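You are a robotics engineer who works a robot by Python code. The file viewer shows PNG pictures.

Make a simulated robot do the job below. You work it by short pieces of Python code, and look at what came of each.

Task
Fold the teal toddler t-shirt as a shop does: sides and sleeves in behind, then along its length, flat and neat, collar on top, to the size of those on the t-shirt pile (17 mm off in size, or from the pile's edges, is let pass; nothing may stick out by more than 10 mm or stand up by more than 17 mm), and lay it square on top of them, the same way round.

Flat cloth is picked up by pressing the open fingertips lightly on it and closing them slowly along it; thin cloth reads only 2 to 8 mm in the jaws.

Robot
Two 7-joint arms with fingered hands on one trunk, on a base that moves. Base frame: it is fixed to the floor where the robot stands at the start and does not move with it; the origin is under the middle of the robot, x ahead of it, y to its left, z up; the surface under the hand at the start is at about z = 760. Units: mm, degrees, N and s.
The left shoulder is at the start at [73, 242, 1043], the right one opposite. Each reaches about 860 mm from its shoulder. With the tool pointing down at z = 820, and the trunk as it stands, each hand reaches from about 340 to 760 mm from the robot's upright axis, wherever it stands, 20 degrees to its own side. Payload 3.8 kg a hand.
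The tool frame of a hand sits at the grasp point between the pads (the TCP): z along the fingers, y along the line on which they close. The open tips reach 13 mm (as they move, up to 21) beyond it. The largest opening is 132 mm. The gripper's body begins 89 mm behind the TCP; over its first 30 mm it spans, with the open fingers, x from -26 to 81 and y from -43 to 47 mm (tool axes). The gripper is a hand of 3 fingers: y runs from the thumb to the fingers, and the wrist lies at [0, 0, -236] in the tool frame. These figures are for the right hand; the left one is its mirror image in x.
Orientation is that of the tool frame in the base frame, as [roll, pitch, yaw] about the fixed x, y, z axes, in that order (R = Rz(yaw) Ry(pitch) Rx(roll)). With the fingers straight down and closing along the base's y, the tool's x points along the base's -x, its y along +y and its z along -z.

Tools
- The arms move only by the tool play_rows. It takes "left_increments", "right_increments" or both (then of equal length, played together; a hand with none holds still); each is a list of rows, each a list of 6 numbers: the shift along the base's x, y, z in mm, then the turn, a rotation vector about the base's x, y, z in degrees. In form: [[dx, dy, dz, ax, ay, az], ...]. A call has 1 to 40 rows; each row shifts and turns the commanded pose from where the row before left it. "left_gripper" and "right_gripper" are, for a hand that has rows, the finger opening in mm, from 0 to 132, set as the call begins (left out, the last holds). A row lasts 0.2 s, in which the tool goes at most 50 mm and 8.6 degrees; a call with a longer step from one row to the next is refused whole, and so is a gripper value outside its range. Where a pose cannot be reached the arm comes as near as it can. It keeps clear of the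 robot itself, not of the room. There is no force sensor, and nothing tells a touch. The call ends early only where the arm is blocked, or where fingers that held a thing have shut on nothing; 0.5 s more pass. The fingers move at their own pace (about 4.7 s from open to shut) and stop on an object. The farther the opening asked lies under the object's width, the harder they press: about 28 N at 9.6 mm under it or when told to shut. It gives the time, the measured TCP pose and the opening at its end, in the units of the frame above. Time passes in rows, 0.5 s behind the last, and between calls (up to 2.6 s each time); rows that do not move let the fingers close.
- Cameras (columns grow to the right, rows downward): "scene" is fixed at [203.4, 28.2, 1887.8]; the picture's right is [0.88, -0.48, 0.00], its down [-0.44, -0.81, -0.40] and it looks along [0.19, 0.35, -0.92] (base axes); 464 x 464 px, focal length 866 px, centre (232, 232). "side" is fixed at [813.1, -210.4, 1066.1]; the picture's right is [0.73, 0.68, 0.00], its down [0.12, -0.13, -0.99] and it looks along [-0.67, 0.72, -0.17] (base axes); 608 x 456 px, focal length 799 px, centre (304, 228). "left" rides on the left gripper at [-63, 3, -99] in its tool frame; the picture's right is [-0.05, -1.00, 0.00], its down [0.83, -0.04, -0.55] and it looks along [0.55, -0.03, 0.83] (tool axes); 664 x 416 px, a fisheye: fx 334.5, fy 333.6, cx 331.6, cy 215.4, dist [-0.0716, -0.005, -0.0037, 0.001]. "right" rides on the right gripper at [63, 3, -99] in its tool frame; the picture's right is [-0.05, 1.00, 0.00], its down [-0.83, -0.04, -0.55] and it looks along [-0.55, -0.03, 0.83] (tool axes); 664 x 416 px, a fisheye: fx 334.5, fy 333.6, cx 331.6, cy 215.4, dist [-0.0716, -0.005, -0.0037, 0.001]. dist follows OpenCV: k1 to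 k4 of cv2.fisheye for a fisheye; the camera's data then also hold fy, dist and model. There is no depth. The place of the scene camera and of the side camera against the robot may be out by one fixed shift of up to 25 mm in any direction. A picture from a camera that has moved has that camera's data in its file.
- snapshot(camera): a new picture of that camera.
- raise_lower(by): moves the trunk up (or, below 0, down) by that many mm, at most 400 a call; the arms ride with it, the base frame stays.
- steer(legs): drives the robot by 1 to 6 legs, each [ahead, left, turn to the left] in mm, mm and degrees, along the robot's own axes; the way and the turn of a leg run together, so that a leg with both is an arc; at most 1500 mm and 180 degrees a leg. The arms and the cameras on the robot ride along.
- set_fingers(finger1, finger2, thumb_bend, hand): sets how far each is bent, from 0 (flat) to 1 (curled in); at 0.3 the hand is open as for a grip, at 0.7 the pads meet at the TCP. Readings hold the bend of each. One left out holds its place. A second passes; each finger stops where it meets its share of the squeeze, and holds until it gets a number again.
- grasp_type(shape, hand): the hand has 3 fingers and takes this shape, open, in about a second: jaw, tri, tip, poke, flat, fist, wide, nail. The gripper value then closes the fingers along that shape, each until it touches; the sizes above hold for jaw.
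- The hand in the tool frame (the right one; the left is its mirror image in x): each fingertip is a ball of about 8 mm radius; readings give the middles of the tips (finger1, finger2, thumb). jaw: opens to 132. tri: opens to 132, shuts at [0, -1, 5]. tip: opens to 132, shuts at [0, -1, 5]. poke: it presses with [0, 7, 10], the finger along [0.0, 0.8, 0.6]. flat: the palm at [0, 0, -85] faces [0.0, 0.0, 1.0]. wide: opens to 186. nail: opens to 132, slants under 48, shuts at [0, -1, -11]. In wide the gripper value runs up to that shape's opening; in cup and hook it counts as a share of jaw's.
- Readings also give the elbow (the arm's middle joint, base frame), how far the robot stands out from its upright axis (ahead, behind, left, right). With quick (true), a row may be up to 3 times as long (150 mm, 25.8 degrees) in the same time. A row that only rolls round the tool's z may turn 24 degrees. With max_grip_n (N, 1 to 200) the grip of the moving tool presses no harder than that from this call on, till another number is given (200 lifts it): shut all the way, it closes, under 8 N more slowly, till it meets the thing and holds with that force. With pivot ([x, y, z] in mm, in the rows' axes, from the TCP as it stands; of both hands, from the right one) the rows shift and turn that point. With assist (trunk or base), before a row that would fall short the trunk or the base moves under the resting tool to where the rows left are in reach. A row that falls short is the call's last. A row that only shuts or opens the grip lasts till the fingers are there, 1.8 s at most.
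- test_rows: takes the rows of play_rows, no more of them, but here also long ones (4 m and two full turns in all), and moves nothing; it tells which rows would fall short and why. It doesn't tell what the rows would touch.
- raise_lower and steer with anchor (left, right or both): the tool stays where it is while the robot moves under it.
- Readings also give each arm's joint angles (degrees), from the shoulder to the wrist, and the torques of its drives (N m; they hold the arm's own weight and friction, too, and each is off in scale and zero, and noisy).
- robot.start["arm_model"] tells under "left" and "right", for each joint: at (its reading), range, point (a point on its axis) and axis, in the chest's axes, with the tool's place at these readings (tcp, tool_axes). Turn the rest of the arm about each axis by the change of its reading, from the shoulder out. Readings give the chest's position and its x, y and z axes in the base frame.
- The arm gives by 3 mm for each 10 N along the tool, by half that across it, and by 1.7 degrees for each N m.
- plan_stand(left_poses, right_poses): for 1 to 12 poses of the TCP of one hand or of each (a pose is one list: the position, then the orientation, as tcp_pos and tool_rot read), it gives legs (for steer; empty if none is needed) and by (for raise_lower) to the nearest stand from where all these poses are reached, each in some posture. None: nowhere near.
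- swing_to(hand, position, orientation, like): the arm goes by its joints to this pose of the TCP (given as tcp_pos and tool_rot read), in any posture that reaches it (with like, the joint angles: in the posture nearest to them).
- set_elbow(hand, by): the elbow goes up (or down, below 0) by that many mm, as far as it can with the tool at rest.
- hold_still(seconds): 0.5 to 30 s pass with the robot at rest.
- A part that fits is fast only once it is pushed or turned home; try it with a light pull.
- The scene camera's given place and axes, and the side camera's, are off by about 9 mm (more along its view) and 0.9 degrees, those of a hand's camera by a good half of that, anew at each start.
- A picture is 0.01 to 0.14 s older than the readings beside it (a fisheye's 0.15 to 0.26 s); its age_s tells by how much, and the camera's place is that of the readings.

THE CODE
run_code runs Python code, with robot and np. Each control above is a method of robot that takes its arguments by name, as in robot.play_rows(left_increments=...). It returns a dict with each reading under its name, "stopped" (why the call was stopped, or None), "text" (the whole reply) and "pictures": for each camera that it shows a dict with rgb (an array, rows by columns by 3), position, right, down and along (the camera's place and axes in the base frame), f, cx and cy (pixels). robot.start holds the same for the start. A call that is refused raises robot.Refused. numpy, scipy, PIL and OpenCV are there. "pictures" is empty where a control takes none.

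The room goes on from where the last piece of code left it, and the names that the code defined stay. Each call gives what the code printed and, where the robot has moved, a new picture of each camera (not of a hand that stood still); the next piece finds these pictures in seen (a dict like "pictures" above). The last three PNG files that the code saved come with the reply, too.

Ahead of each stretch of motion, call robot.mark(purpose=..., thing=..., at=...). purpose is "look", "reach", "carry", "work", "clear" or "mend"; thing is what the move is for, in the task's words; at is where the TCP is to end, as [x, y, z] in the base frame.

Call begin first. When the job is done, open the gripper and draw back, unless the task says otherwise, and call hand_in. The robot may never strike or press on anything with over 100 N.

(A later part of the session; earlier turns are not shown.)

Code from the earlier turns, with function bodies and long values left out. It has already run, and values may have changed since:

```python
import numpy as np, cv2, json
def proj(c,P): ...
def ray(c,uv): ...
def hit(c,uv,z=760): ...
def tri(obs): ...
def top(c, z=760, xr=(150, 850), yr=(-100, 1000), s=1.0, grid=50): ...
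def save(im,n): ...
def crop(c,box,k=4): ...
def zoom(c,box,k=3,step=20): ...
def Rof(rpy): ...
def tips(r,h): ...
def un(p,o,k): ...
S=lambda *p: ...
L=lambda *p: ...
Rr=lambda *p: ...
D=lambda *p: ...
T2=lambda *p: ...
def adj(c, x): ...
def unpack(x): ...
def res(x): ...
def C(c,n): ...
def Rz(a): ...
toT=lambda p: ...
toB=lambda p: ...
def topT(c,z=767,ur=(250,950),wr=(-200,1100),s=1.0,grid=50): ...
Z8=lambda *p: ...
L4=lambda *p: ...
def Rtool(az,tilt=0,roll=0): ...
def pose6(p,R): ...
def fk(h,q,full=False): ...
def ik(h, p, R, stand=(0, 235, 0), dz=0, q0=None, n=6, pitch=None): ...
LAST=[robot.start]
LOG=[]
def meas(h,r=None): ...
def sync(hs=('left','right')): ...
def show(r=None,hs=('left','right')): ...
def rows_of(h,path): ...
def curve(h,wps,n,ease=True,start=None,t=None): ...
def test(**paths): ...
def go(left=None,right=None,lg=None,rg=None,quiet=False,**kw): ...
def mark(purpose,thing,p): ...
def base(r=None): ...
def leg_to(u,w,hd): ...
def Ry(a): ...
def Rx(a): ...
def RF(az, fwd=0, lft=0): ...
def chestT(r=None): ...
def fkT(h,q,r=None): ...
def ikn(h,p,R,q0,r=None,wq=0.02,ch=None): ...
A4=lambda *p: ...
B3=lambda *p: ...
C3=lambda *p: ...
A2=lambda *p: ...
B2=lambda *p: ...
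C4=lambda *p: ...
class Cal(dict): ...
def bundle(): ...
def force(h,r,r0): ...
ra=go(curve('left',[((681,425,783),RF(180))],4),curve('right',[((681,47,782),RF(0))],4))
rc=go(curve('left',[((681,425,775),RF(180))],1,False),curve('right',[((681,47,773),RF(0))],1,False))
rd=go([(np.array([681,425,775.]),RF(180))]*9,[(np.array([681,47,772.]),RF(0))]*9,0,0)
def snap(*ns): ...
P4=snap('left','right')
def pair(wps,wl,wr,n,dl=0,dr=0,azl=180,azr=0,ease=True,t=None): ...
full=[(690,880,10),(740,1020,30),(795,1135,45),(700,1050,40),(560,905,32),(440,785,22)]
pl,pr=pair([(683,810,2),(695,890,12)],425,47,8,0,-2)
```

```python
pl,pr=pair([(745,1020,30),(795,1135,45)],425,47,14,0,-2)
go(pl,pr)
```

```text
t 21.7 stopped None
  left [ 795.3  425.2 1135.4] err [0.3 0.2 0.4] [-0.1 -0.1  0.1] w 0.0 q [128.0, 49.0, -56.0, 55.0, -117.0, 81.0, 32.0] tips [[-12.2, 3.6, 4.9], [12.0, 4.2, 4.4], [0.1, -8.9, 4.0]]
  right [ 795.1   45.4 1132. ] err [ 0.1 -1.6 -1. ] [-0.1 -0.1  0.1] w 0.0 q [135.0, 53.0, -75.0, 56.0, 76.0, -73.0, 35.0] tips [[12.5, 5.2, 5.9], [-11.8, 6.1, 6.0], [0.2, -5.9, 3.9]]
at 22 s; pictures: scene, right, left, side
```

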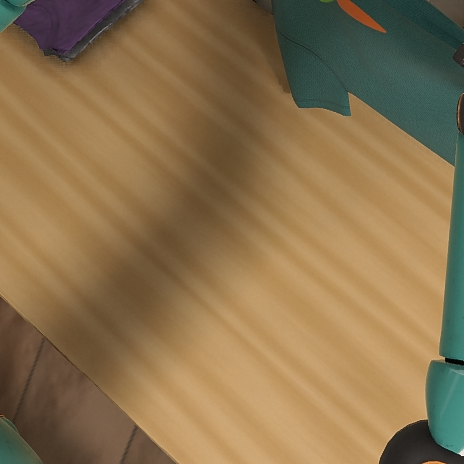

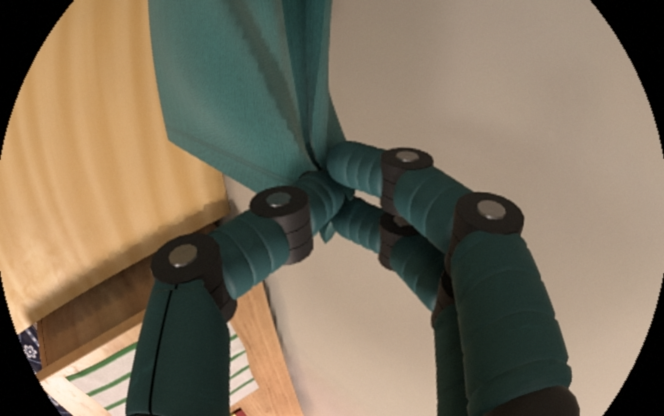

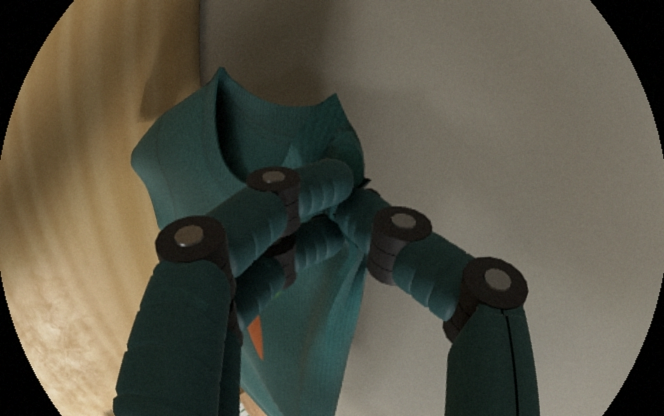

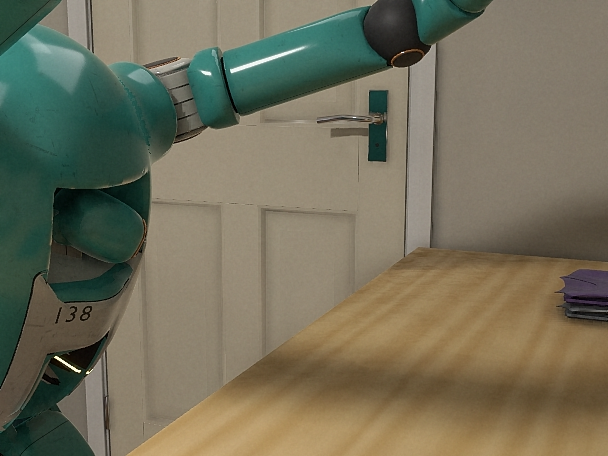

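```python
P5=dict(seen)
def TT(obs,P=None):
    P=P or seen; p,e=tri([(C(P[n],n),uv) for n,uv in obs.items()]); return toT(p).round(1),np.round(e,1)
print(TT({'scene':(299,107),'left':(132,162)}))
for uv in [(299,107),(350,115),(348,92),(456,165)]:
    print(uv,[toT(hit(C(P5['scene'],'scene'),uv,z)).round(0) for z in (765,790,840,880)])
print([toT(hit(C(P5['right'],'right'),(169,139),z)).round(0) for z in (870,890,910)])
save(zoom(P5['scene'],(240,0,464,200),4),'a.png')
save(zoom(P5['left'],(100,30,420,416),2),'b.png')
```

```text
(array([781. , 345. , 805.9]), array([0.6, 0.6]))
(299, 107) [array([804., 359., 765.]), array([790., 350., 790.]), array([764., 333., 840.]), array([743., 319., 880.])]
(350, 115) [array([845., 292., 765.]), array([831., 285., 790.]), array([803., 270., 840.]), array([780., 258., 880.])]
(348, 92) [array([875., 320., 765.]), array([860., 312., 790.]), array([831., 297., 840.]), array([807., 284., 880.])]
(456, 165) [array([883., 120., 765.]), array([868., 117., 790.]), array([838., 110., 840.]), array([814., 104., 880.])]
[array([811.,   9., 870.]), array([806.,  15., 890.]), array([801.,  21., 910.])]
at 22 s; pictures: a.png, b.png
```

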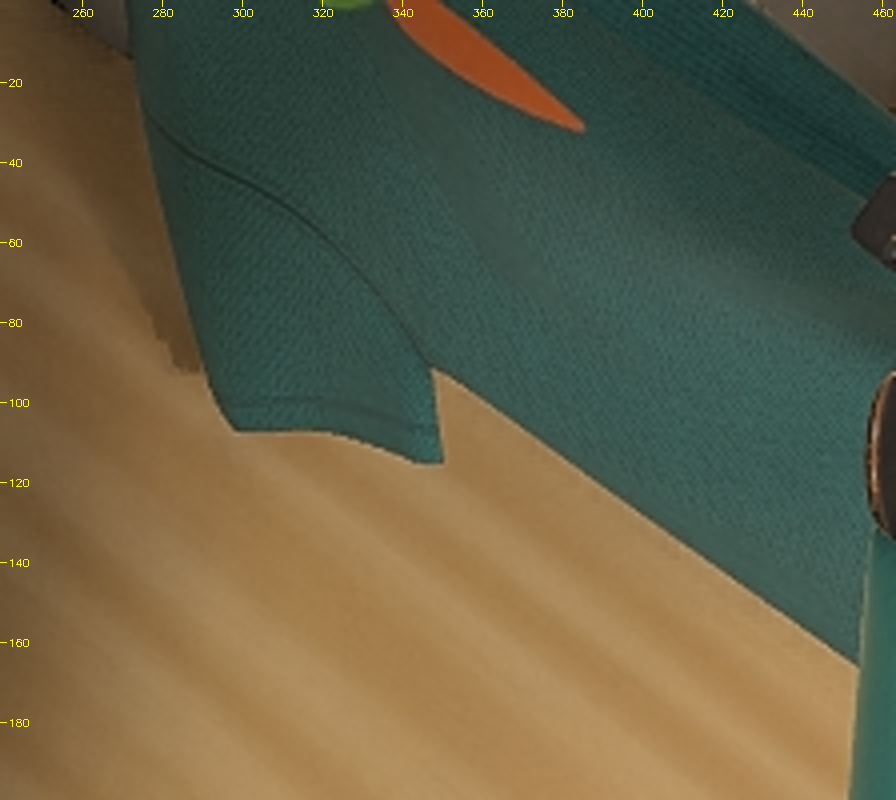

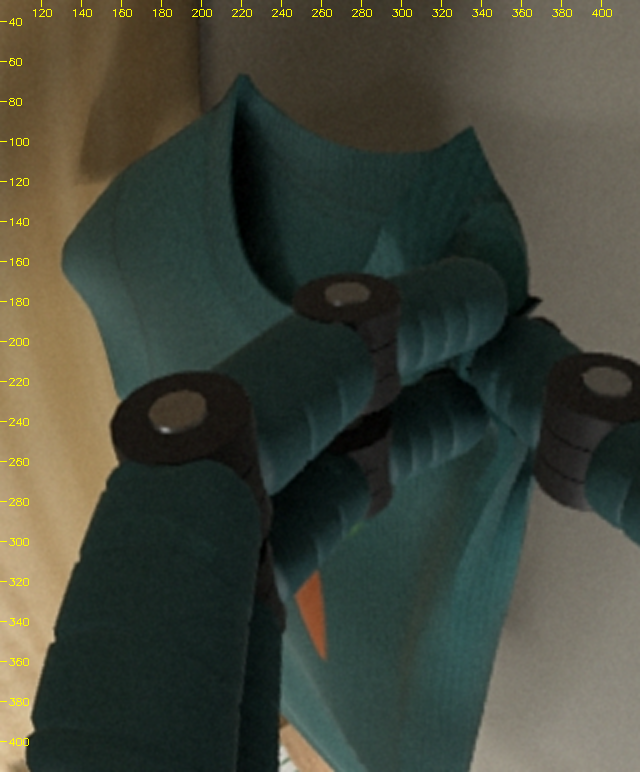

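```python
mark('work','teal toddler t-shirt',(440,425,785))
pl,pr=pair([(788,1094,43),(715,1064,38),(665,1015,35)],425,47,13,0,-2)
go(pl,pr)
```

```text
t 24.8 stopped None
  left [ 664.3  425.3 1015.3] err [-0.7  0.3  0.3] [ 0.  -0.1  0.1] w 0.0 q [112.0, 65.0, -53.0, 97.0, -111.0, 91.0, 55.0] tips [[-12.2, 3.6, 4.9], [12.0, 4.2, 4.4], [0.1, -8.9, 4.0]]
  right [ 664.9   45.9 1012.5] err [-0.1 -1.1 -0.5] [0.2 0.  0.1] w 0.0 q [126.0, 71.0, -75.0, 98.0, 78.0, -79.0, 58.0] tips [[12.5, 5.2, 5.9], [-11.8, 6.1, 6.0], [0.2, -5.9, 3.9]]
at 25 s; pictures: scene, right, left, side
```

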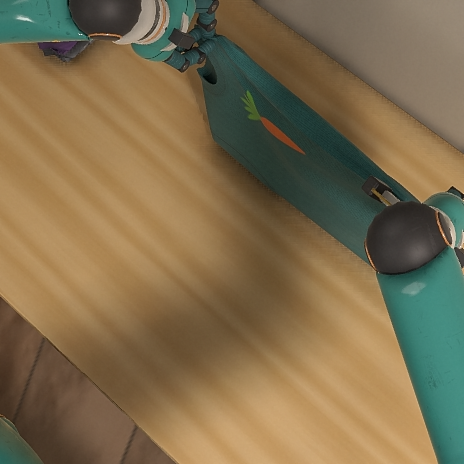

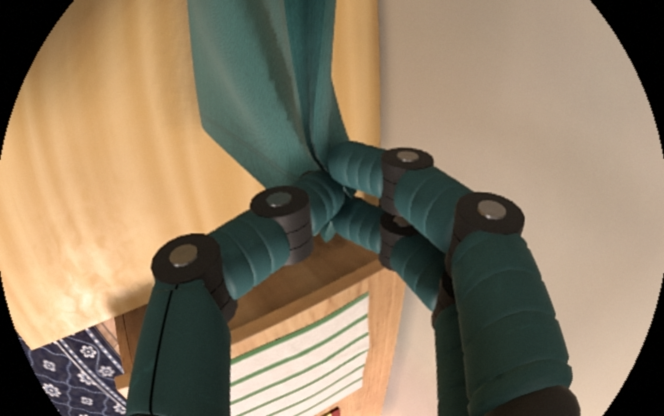

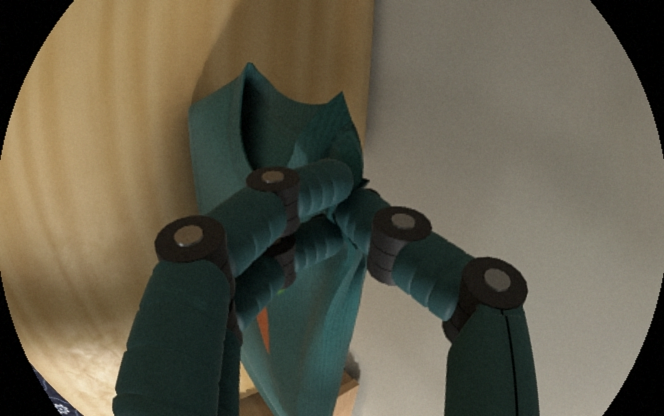

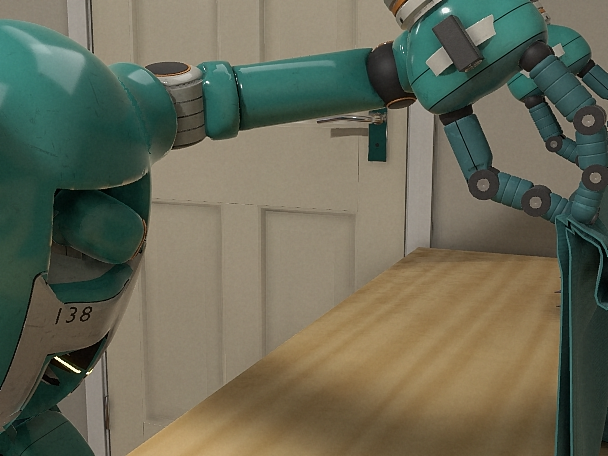

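```python
P6=dict(seen)
print([toT(hit(C(P6['right'],'right'),(204,128),z)).round(0) for z in (765,780,795)])
print([toT(hit(C(P6['scene'],'scene'),uv,770)).round(0) for uv in [(215,141),(270,190),(365,258)]])
for ue,f in [(430,22),(420,20),(410,18),(400,15),(390,12),(410,25),(400,22)]:
    full=[(610,985,32),(520,895,27),(ue+15,795,f),(ue,783,f)]
    r=robot.test_rows(left_increments=rows_of('left',[((u,425,z),RF(180,f)) for u,z,f in full]),right_increments=rows_of('right',[((u,47,z),RF(0,f)) for u,z,f in full]))
    print(ue,f,[l for l in r['text'].split('\n') if 'fingertips' not in l])
save(zoom(P6['side'],(500,150,608,456),3),'a.png')
```

```text
[array([672.,  14., 765.]), array([669.,  18., 780.]), array([666.,  22., 795.])]
[array([671., 412., 770.]), array([664., 297., 770.]), array([673., 127., 770.])]
430 22 ['every row is in reach']
420 20 ['every row is in reach']
410 18 ['every row is in reach']
400 15 ['every row is in reach']
390 12 ['every row is in reach']
410 25 ['left hand would fall short: row 3, 4 (row 3: joint 4, 6 at its end (1 is at the shoulder); short by 13.0 mm and 0.0 degrees; another posture of the arm reaches the last pose; with assist the robot looks for a place from which the rows are in reach)', 'right hand would fall short: row 3, 4 (row 3: joint 4 at its end (1 is at the shoulder); short by 32.0 mm and 0.0 degrees; another posture of the arm reaches the last pose; with assist the robot looks for a place from which the rows are in reach)']
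400 22 ['left hand would fall short: row 3, 4 (row 3: joint 4, 6 at its end (1 is at the shoulder); short by 13.0 mm and 0.0 degrees; another posture of the arm reaches the last pose; with assist the robot looks for a place from which the rows are in reach)', 'right hand would fall short: row 3, 4 (row 3: joint 4 at its end (1 is at the shoulder); short by 35.0 mm and 1.0 degrees; another posture of the arm reaches the last pose; with assist the robot looks for a place from which the rows are in reach)']
at 25 s; pictures: scene, side, a.png
```

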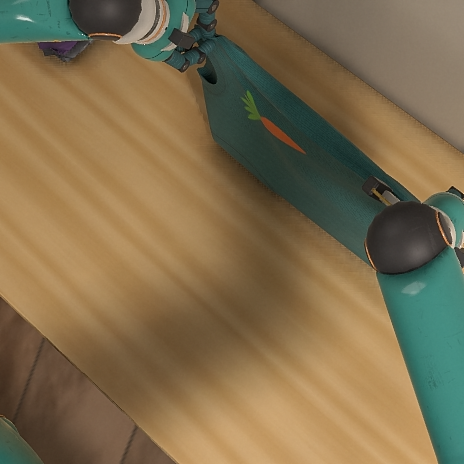

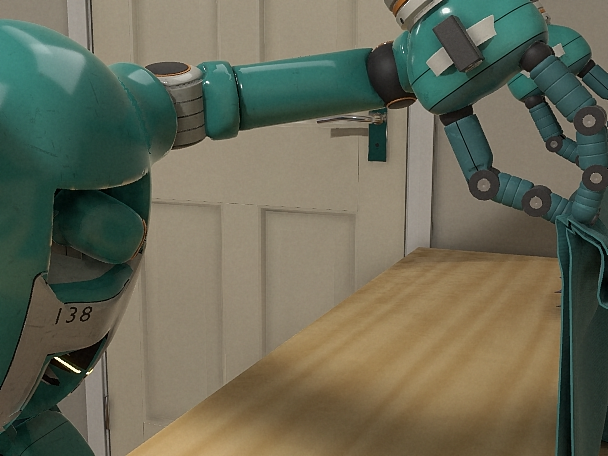

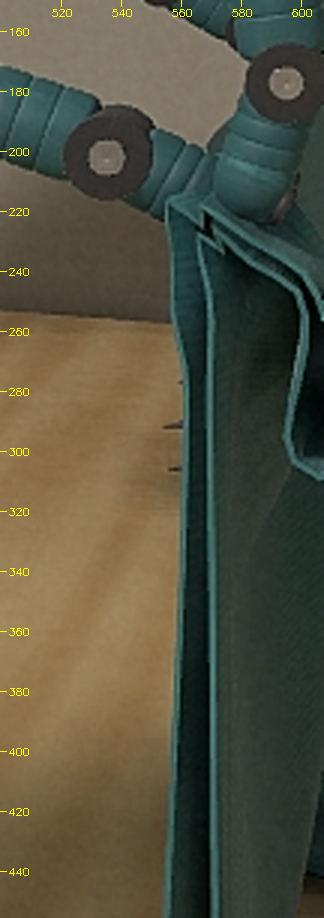

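```python
pl,pr=pair([(610,982,32),(500,880,25)],425,47,11,0,-2)
go(pl,pr)
```

```text
t 27.8 stopped None
  left [499.6 424.7 880.1] err [-0.4 -0.3  0.1] [0.1 0.1 0. ] w 0.0 q [96.0, 75.0, -54.0, 132.0, -109.0, 91.0, 79.0] tips [[-12.2, 3.6, 4.9], [12.0, 4.2, 4.4], [0.1, -8.9, 4.0]]
  right [500.   46.1 877.3] err [ 0.  -0.9 -0.7] [ 0.  -0.1  0.2] w 0.0 q [116.0, 81.0, -80.0, 133.0, 74.0, -78.0, 82.0] tips [[12.5, 5.2, 5.9], [-11.8, 6.1, 6.0], [0.2, -5.9, 3.9]]
at 28 s; pictures: scene, right, left, side
```

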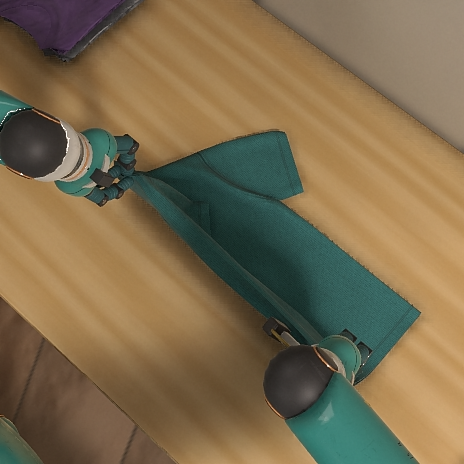

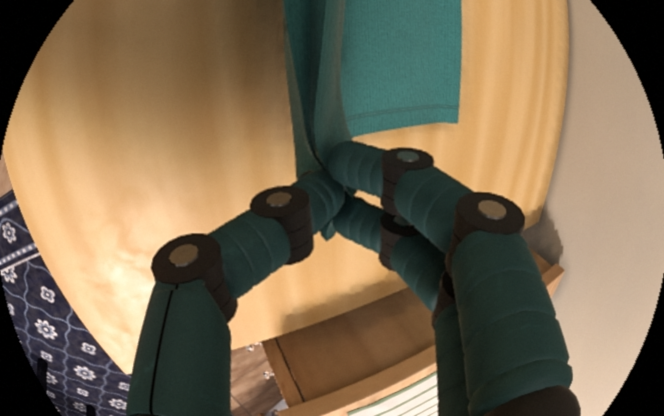

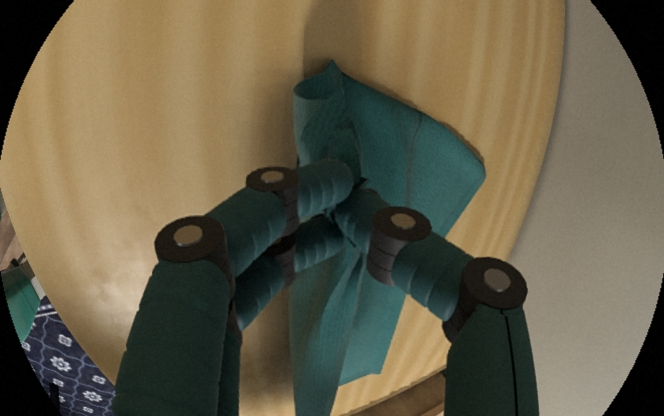

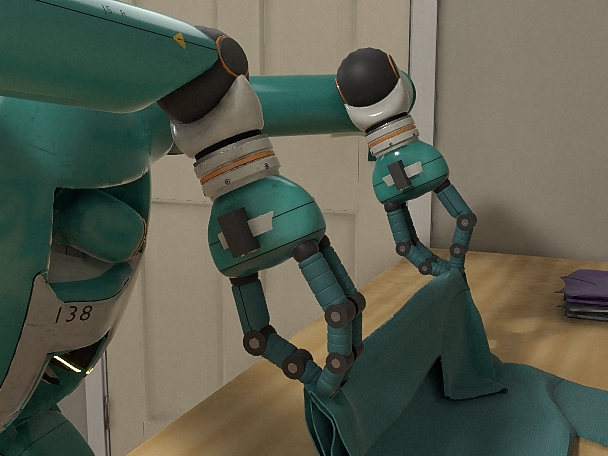

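```python
P7=dict(seen)
save(zoom(P7['side'],(290,240,608,456),4),'a.png')
save(zoom(P7['scene'],(100,110,340,330),5),'b.png')
save(topT(C(P7['scene'],'scene'),765,(300,850),(-50,550),1.6),'c.png')
```

```text
at 28 s; pictures: a.png, b.png, c.png
```

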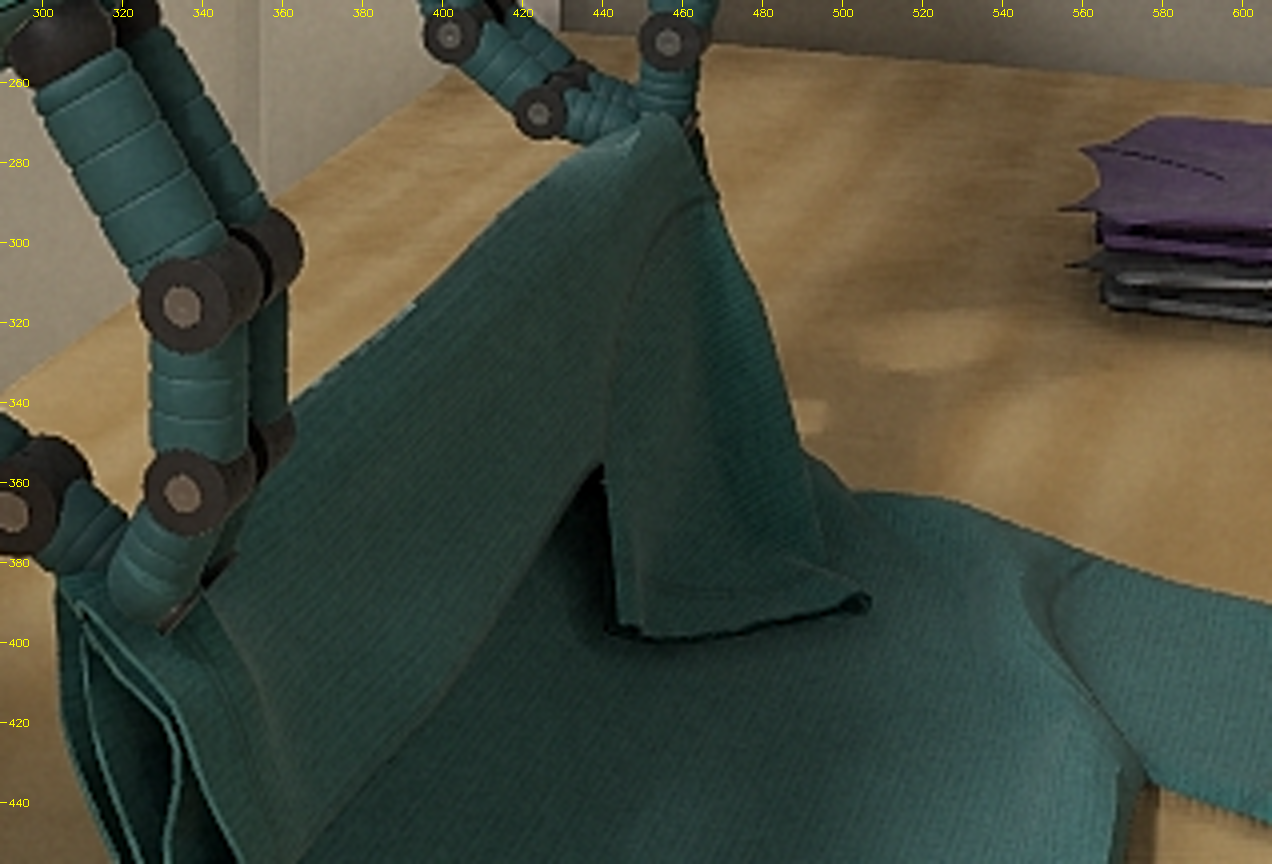

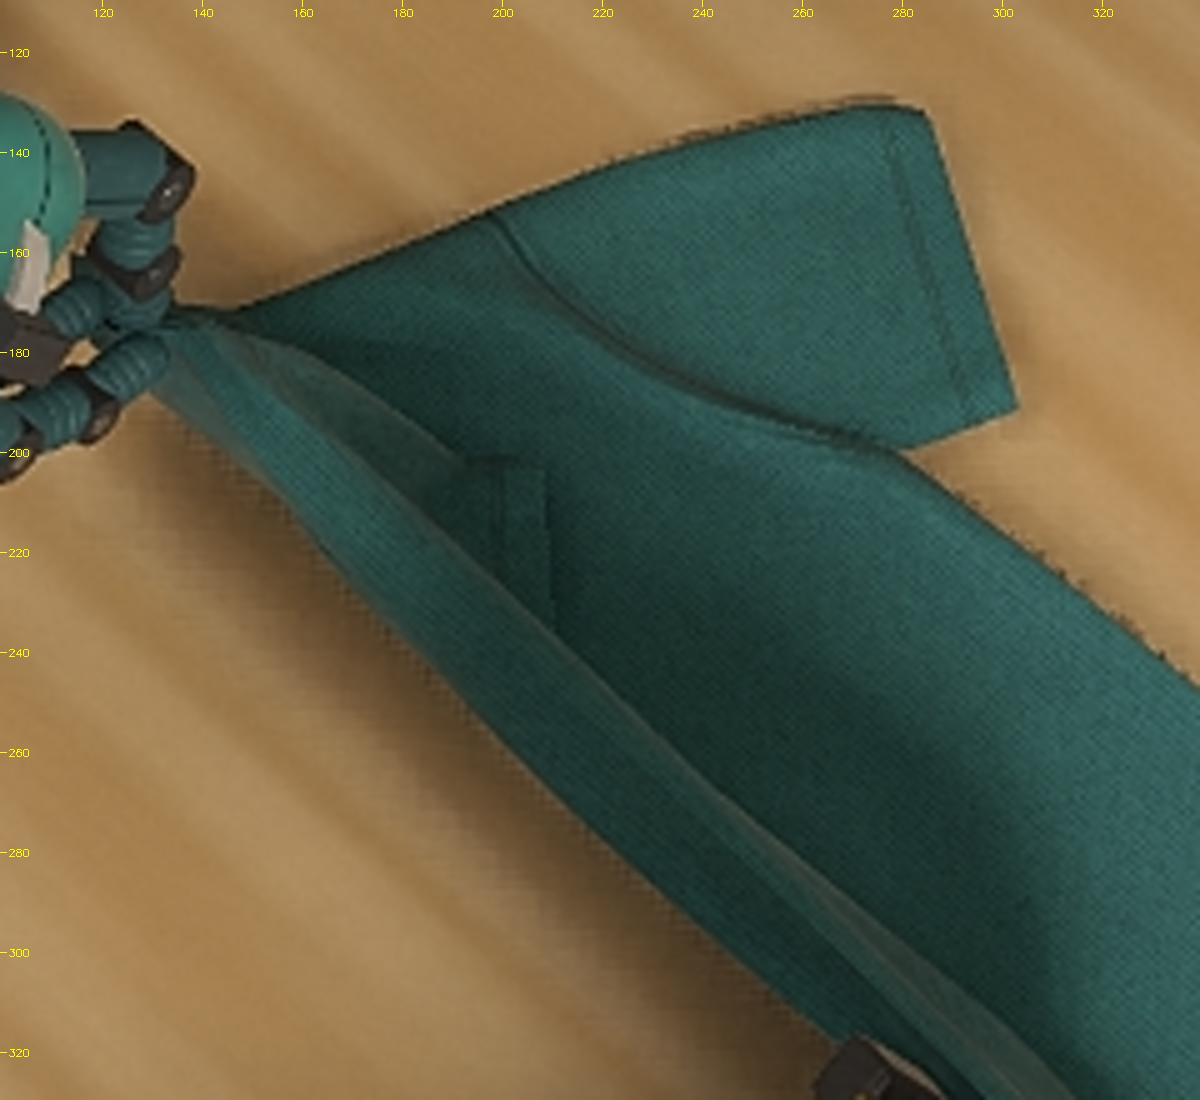

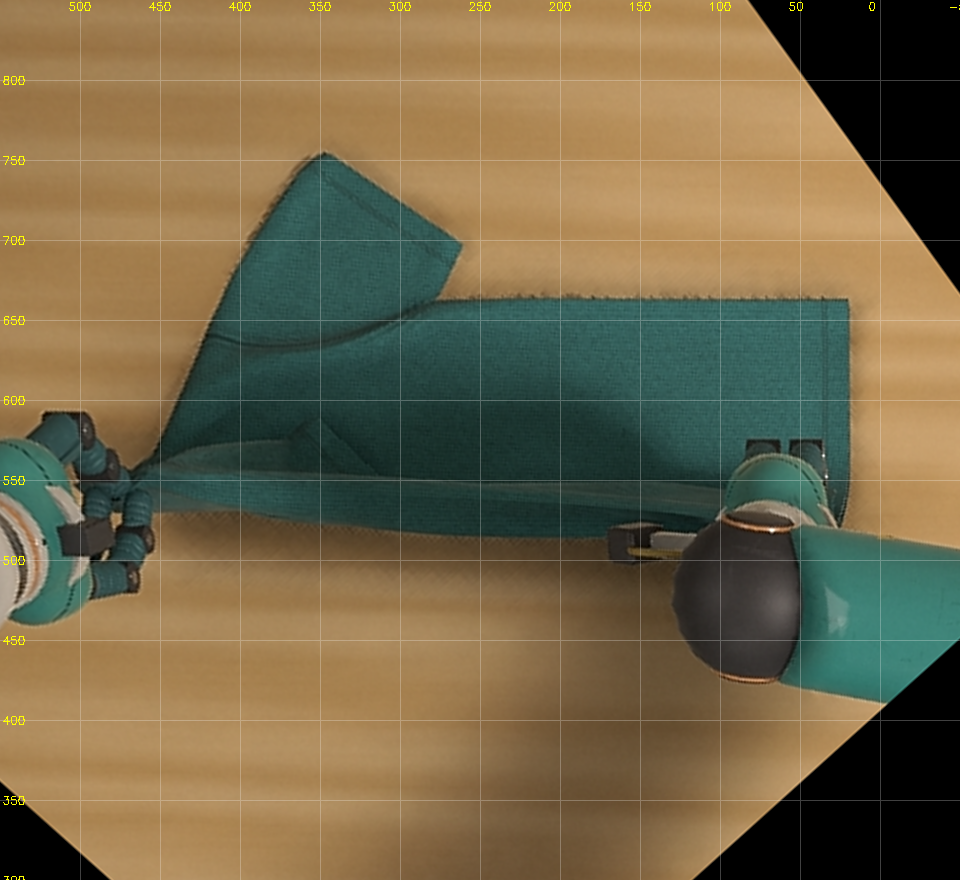

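```python
mark('work','teal toddler t-shirt',(403,425,784))
pl,pr=pair([(452,838,21),(418,798,18),(403,785,16)],425,47,10,0,-3)
t=test(left=pl,right=pr)
if 'fall short' not in t['text']: go(pl,pr)
P8=dict(seen)
```

```text
every row is in reach
left fingertips at the last pose, as now bent (base frame): [[228.0, 548.0, 779.0], [235.0, 525.0, 779.0], [243.0, 540.0, 784.0]]
right fingertips at the last pose, as now bent (base frame): [[365.0, 195.0, 778.0], [374.0, 173.0, 778.0], [359.0, 180.0, 776.0]]
t 30.6 stopped None
  left [403.  424.8 784.6] err [-0.  -0.2 -0.4] [-0.2  0.2  0.1] w 0.0 q [71.0, 68.0, -43.0, 144.0, -117.0, 100.0, 84.0] tips [[-12.2, 3.6, 4.9], [12.0, 4.2, 4.4], [0.1, -8.9, 4.0]]
  right [403.8  46.1 782.1] err [ 0.8 -0.9  0.1] [ 0.1 -0.  -0.1] w 0.0 q [64.0, 64.0, -36.0, 144.0, 60.0, -104.0, 81.0] tips [[12.5, 5.2, 5.9], [-11.8, 6.1, 6.0], [0.2, -5.9, 3.9]]
at 31 s; pictures: scene, right, left, side
```

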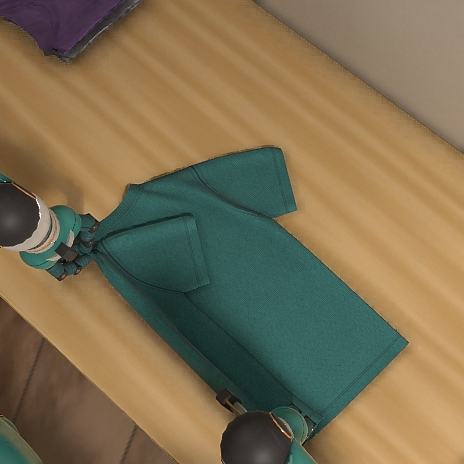

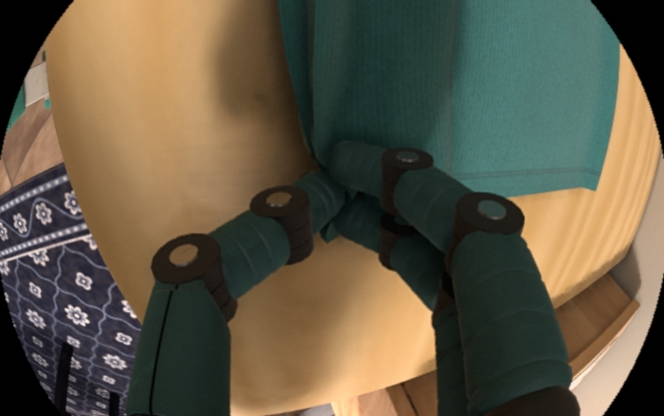

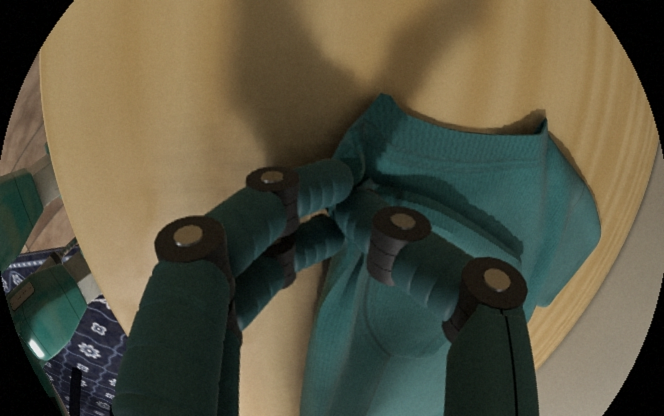

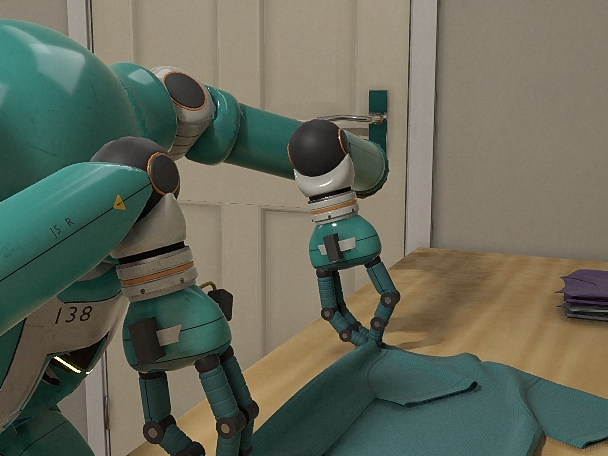

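```python
mark('clear','teal toddler t-shirt',(420,425,860))
pl,pr=pair([(397,790,13)],425,47,5,0,-3,ease=False)
p2l=curve('left',[((398,425,815),RF(180,10)),((425,425,865),RF(180,6))],5,start=pl[-1])
p2r=curve('right',[((398,47,812),RF(0,10)),((425,47,862),RF(0,6))],5,start=pr[-1])
t=test(left=pl+p2l,right=pr+p2r)
if 'fall short' not in t['text']: go(pl+p2l,pr+p2r,34,34)
```

```text
every row is in reach
left fingertips at the last pose, as now bent (base frame): [[248.0, 555.0, 860.0], [255.0, 532.0, 860.0], [263.0, 548.0, 862.0]]
right fingertips at the last pose, as now bent (base frame): [[385.0, 202.0, 856.0], [394.0, 180.0, 856.0], [379.0, 187.0, 857.0]]
t 33.1 stopped None
  left [425.2 424.9 865.3] err [ 0.2 -0.1  0.3] [-0.1 -0.1  0.2] w 34.6 q [89.0, 71.0, -43.0, 132.0, -91.0, 102.0, 80.0] tips [[-12.0, 25.9, 5.1], [12.2, 25.0, 5.0], [0.1, -25.9, 3.5]]
  right [425.3  46.  861.8] err [ 0.3 -1.  -0.2] [ 0.   0.1 -0. ] w 34.6 q [88.0, 72.0, -43.0, 132.0, 89.0, -102.0, 79.0] tips [[11.2, 26.2, 5.5], [-12.1, 25.1, 5.3], [-0.5, -26.6, 4.0]]
at 33 s; pictures: scene, right, left, side
```

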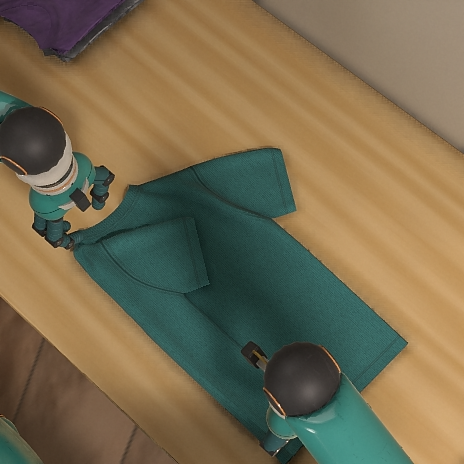

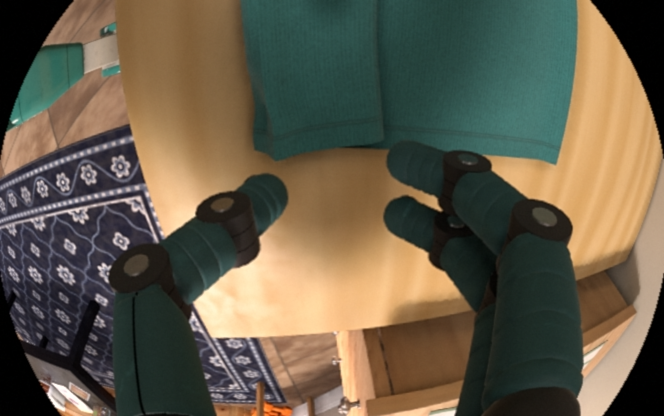

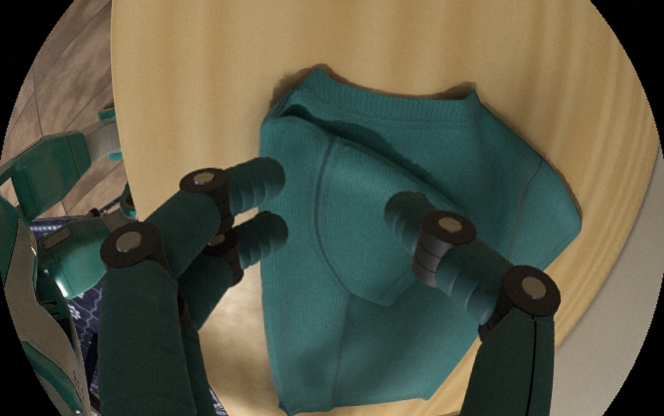

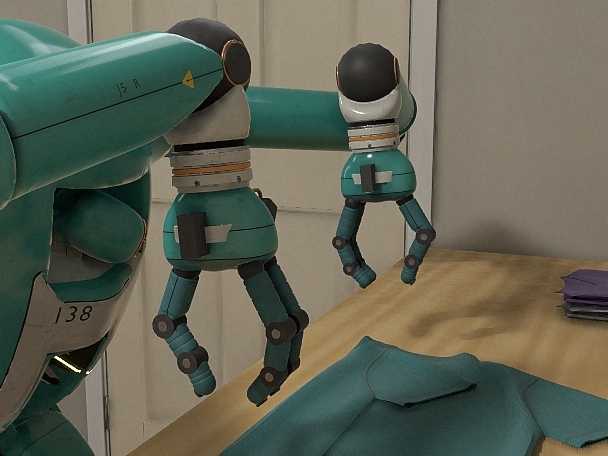

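```python
P9=dict(seen)
save(topT(C(P9['scene'],'scene'),767,(350,800),(-20,520),2,25),'a.png')
save(np.hstack([topT(C(P9['left'],'left'),768,(350,800),(240,520),2,25),topT(C(P9['right'],'right'),768,(350,800),(-20,160),2,25)]),'b.png')
save(zoom(P9['side'],(230,320,608,456),3),'c.png')
```

```text
at 33 s; pictures: a.png, b.png, c.png
```

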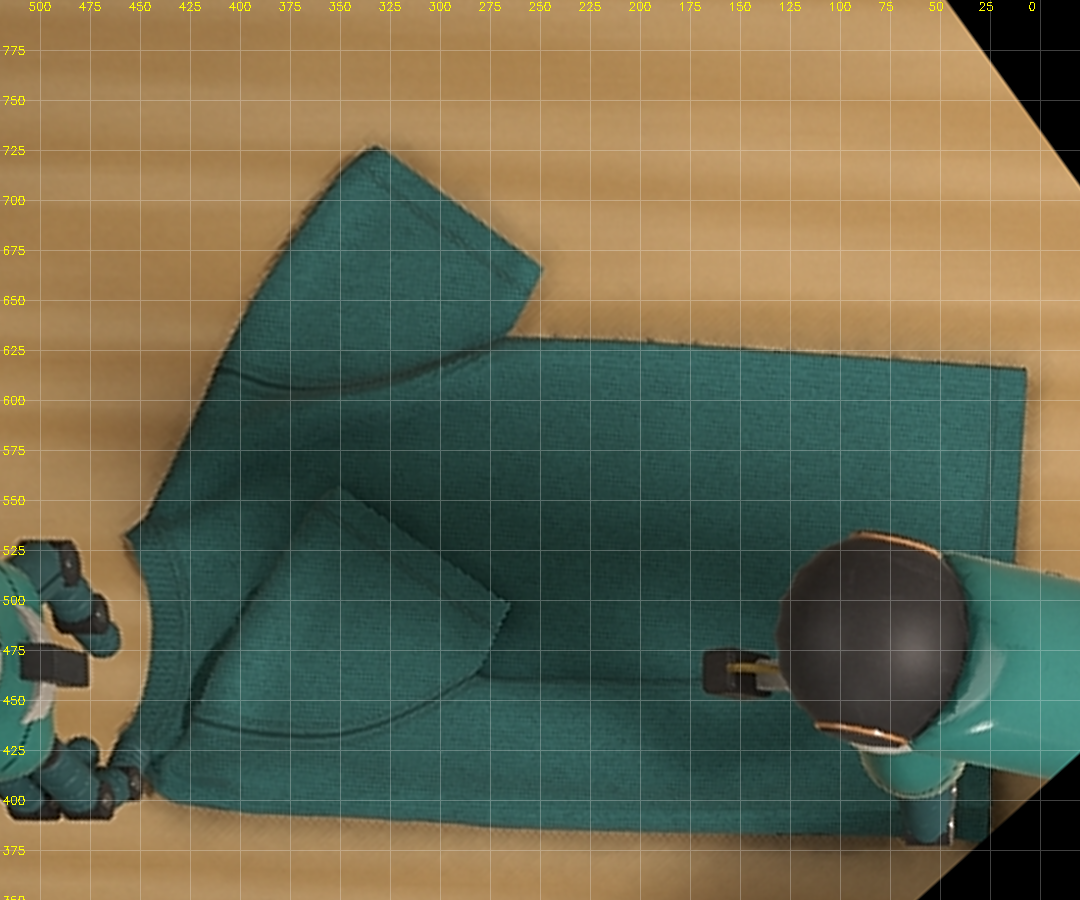

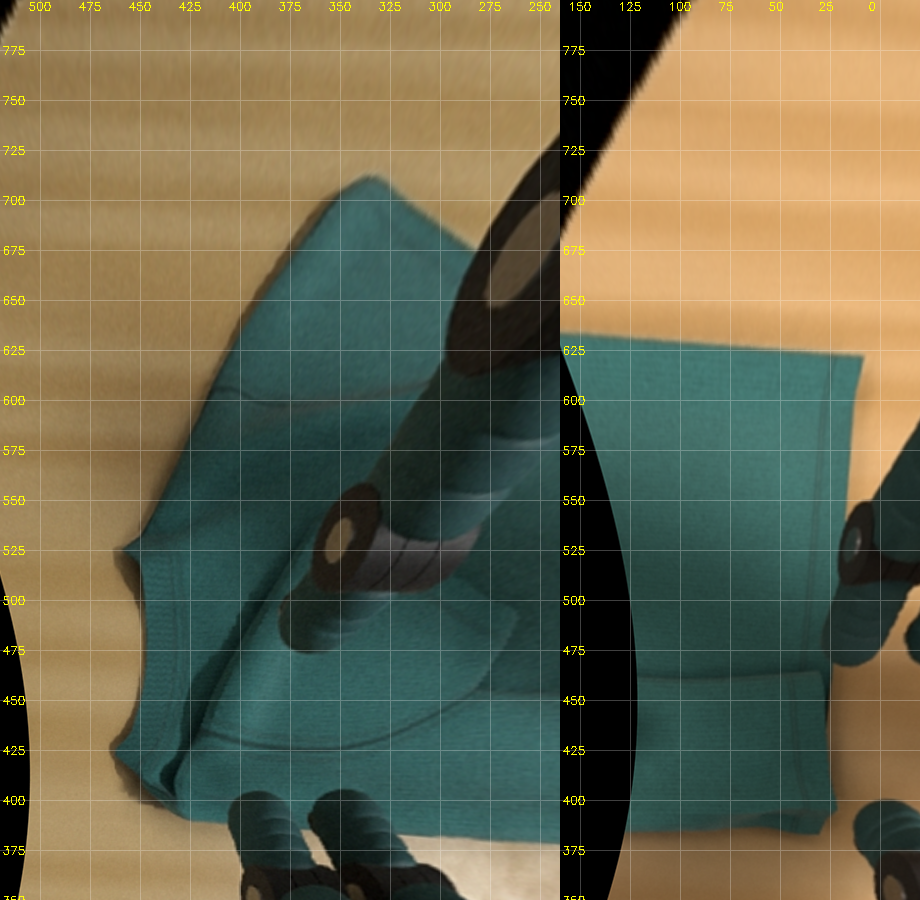

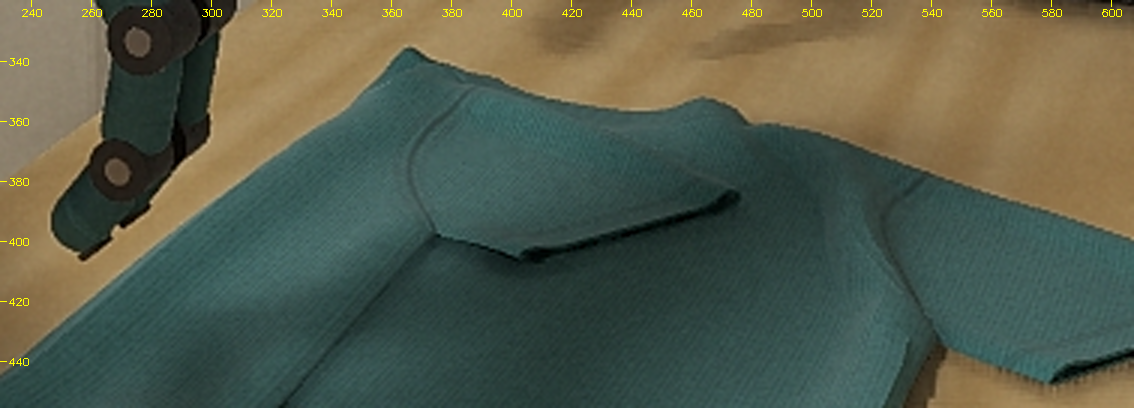

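```python
mark('reach','teal toddler t-shirt',(696,334,800))
r=robot.steer(legs=[leg_to(55,236,0)]); LAST[0]=r; LOG.append(r); sync(); print(base(),r['stopped'])
AZ=-3
pl=curve('left',[((600,370,860),RF(180+AZ,2)),((696,334,803),RF(180+AZ))],10)
pr=curve('right',[((540,36,845),RF(AZ,2)),((595,30,800),RF(AZ))],10)
t=test(left=pl+[((696,334,775),RF(180+AZ)),((570,340,890),RF(180+AZ,15)),((450,346,790),RF(180+AZ,28))],right=pr+[((595,30,772),RF(AZ)),((555,32,812),RF(AZ,18)),((515,34,788),RF(AZ,35))])
if 'fall short' not in t['text']: go(pl,pr,31,31)
P10=dict(seen)
```

```text
[ 58.80636775 234.95665794   0.        ] None
left hand would fall short: row 13 (row 13: joint 4, 6 at its end (1 is at the shoulder); short by 15.0 mm and 1.0 degrees; the last pose is in reach with the trunk moved by 50.0 mm; with assist the robot looks for a place from which the rows are in reach)
left fingertips at the last pose, as now bent (base frame): [[280.0, 484.0, 774.0], [288.0, 462.0, 774.0], [328.0, 486.0, 799.0]]
right fingertips at the last pose, as now bent (base frame): [[491.0, 227.0, 800.0], [497.0, 204.0, 798.0], [453.0, 203.0, 770.0]]
at 34 s; pictures: scene, right, left, side
```

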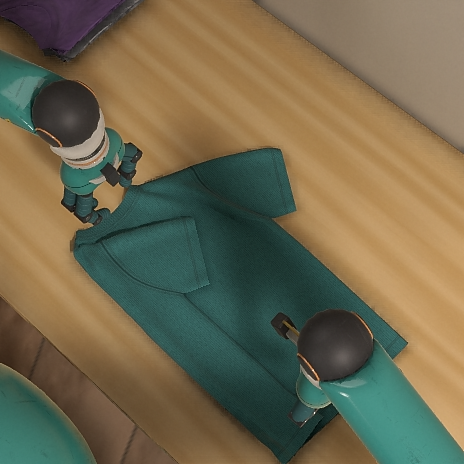

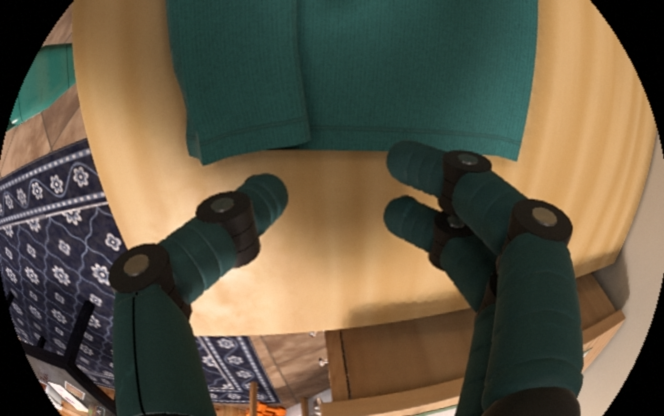

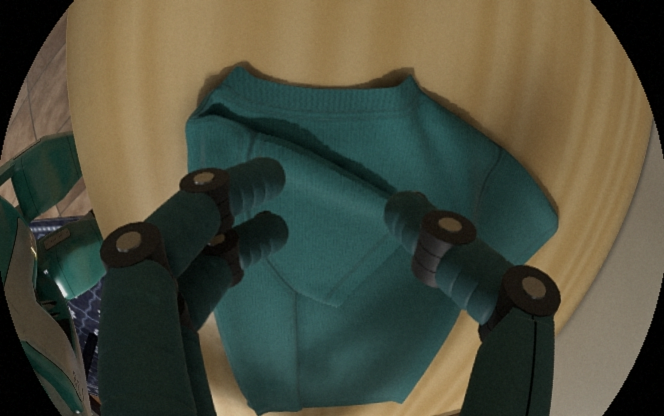

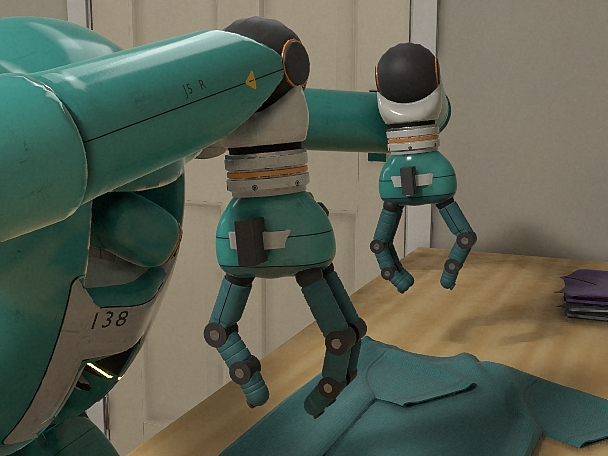

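```python
t=test(left=pl+[((696,334,775),RF(180+AZ)),((570,340,890),RF(180+AZ,12)),((445,346,790),RF(180+AZ,20))],right=pr+[((595,30,772),RF(AZ)),((555,32,812),RF(AZ,18)),((515,34,788),RF(AZ,35))])
go(pl,pr,31,31)
P11=dict(seen)
def over(c,h,r=None,z=765,ur=None,wr=None,s=4,extra=()):
    p,_=meas(h,r); ur=ur or (p[0]-70,p[0]+70); wr=wr or (p[1]-70,p[1]+70)
    im=topT(c,z,ur,wr,s,20)
    for q in toT(tips(r or LAST[0],h)): cv2.circle(im,(int((wr[1]-q[1])*s),int((ur[1]-q[0])*s)),int(8*s),(255,0,0),1)
    return im
save(np.hstack([over(C(P11['left'],'left'),'left',z=765),over(C(P11['right'],'right'),'right',z=762)]),'a.png')
```

```text
every row is in reach
left fingertips at the last pose, as now bent (base frame): [[274.0, 482.0, 777.0], [282.0, 459.0, 777.0], [324.0, 484.0, 795.0]]
right fingertips at the last pose, as now bent (base frame): [[491.0, 227.0, 800.0], [497.0, 204.0, 798.0], [453.0, 203.0, 770.0]]
t 37.3 stopped None
  left [695.3 333.7 803.2] err [-0.7 -0.3  0.2] [0.  0.1 0.1] w 29.5 q [106.0, 38.0, -63.0, 62.0, -100.0, 94.0, 43.0] tips [[-12.6, 25.2, 5.0], [11.3, 22.6, 5.7], [0.0, -24.2, 5.4]]
  right [594.3  30.9 800.5] err [-0.7  0.9  0.5] [ 0.3 -0.2 -0. ] w 32.0 q [88.0, 61.0, -50.0, 99.0, 80.0, -98.0, 58.0] tips [[12.7, 23.6, 4.3], [-12.0, 23.6, 4.9], [0.5, -25.1, 4.1]]
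at 37 s; pictures: scene, right, left, side, a.png
```

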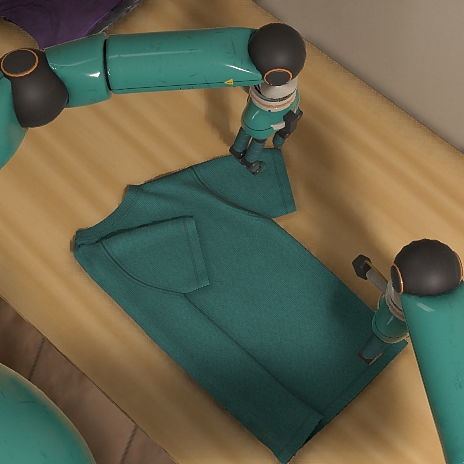

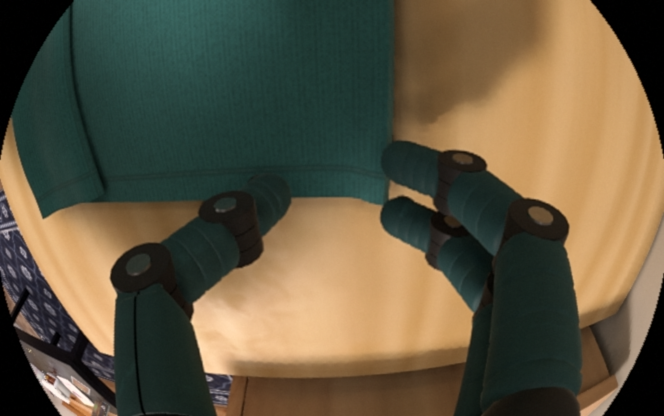

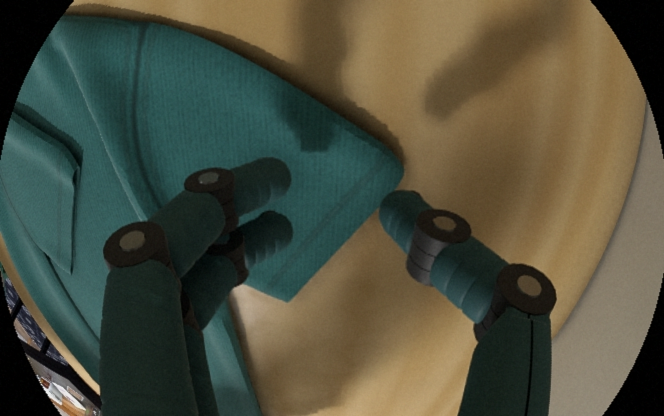

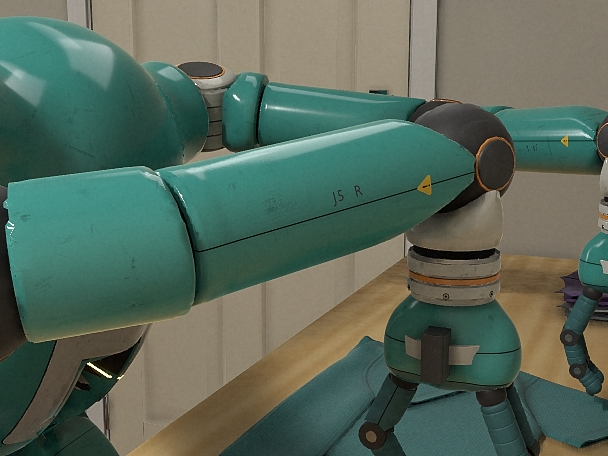

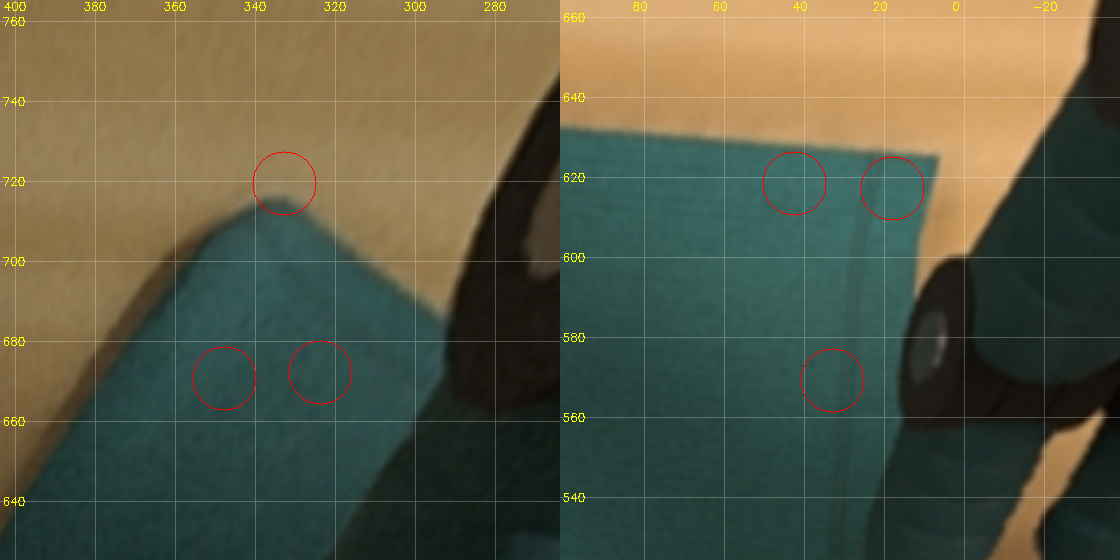

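```python
P10=P11; P11=dict(seen)
save(np.hstack([over(C(P11['left'],'left'),'left',z=766),over(C(P11['right'],'right'),'right',z=763)]),'a.png')
save(topT(C(P11['scene'],'scene'),767,(350,800),(-20,520),2,25),'b.png')
```

```text
at 37 s; pictures: a.png, b.png
```

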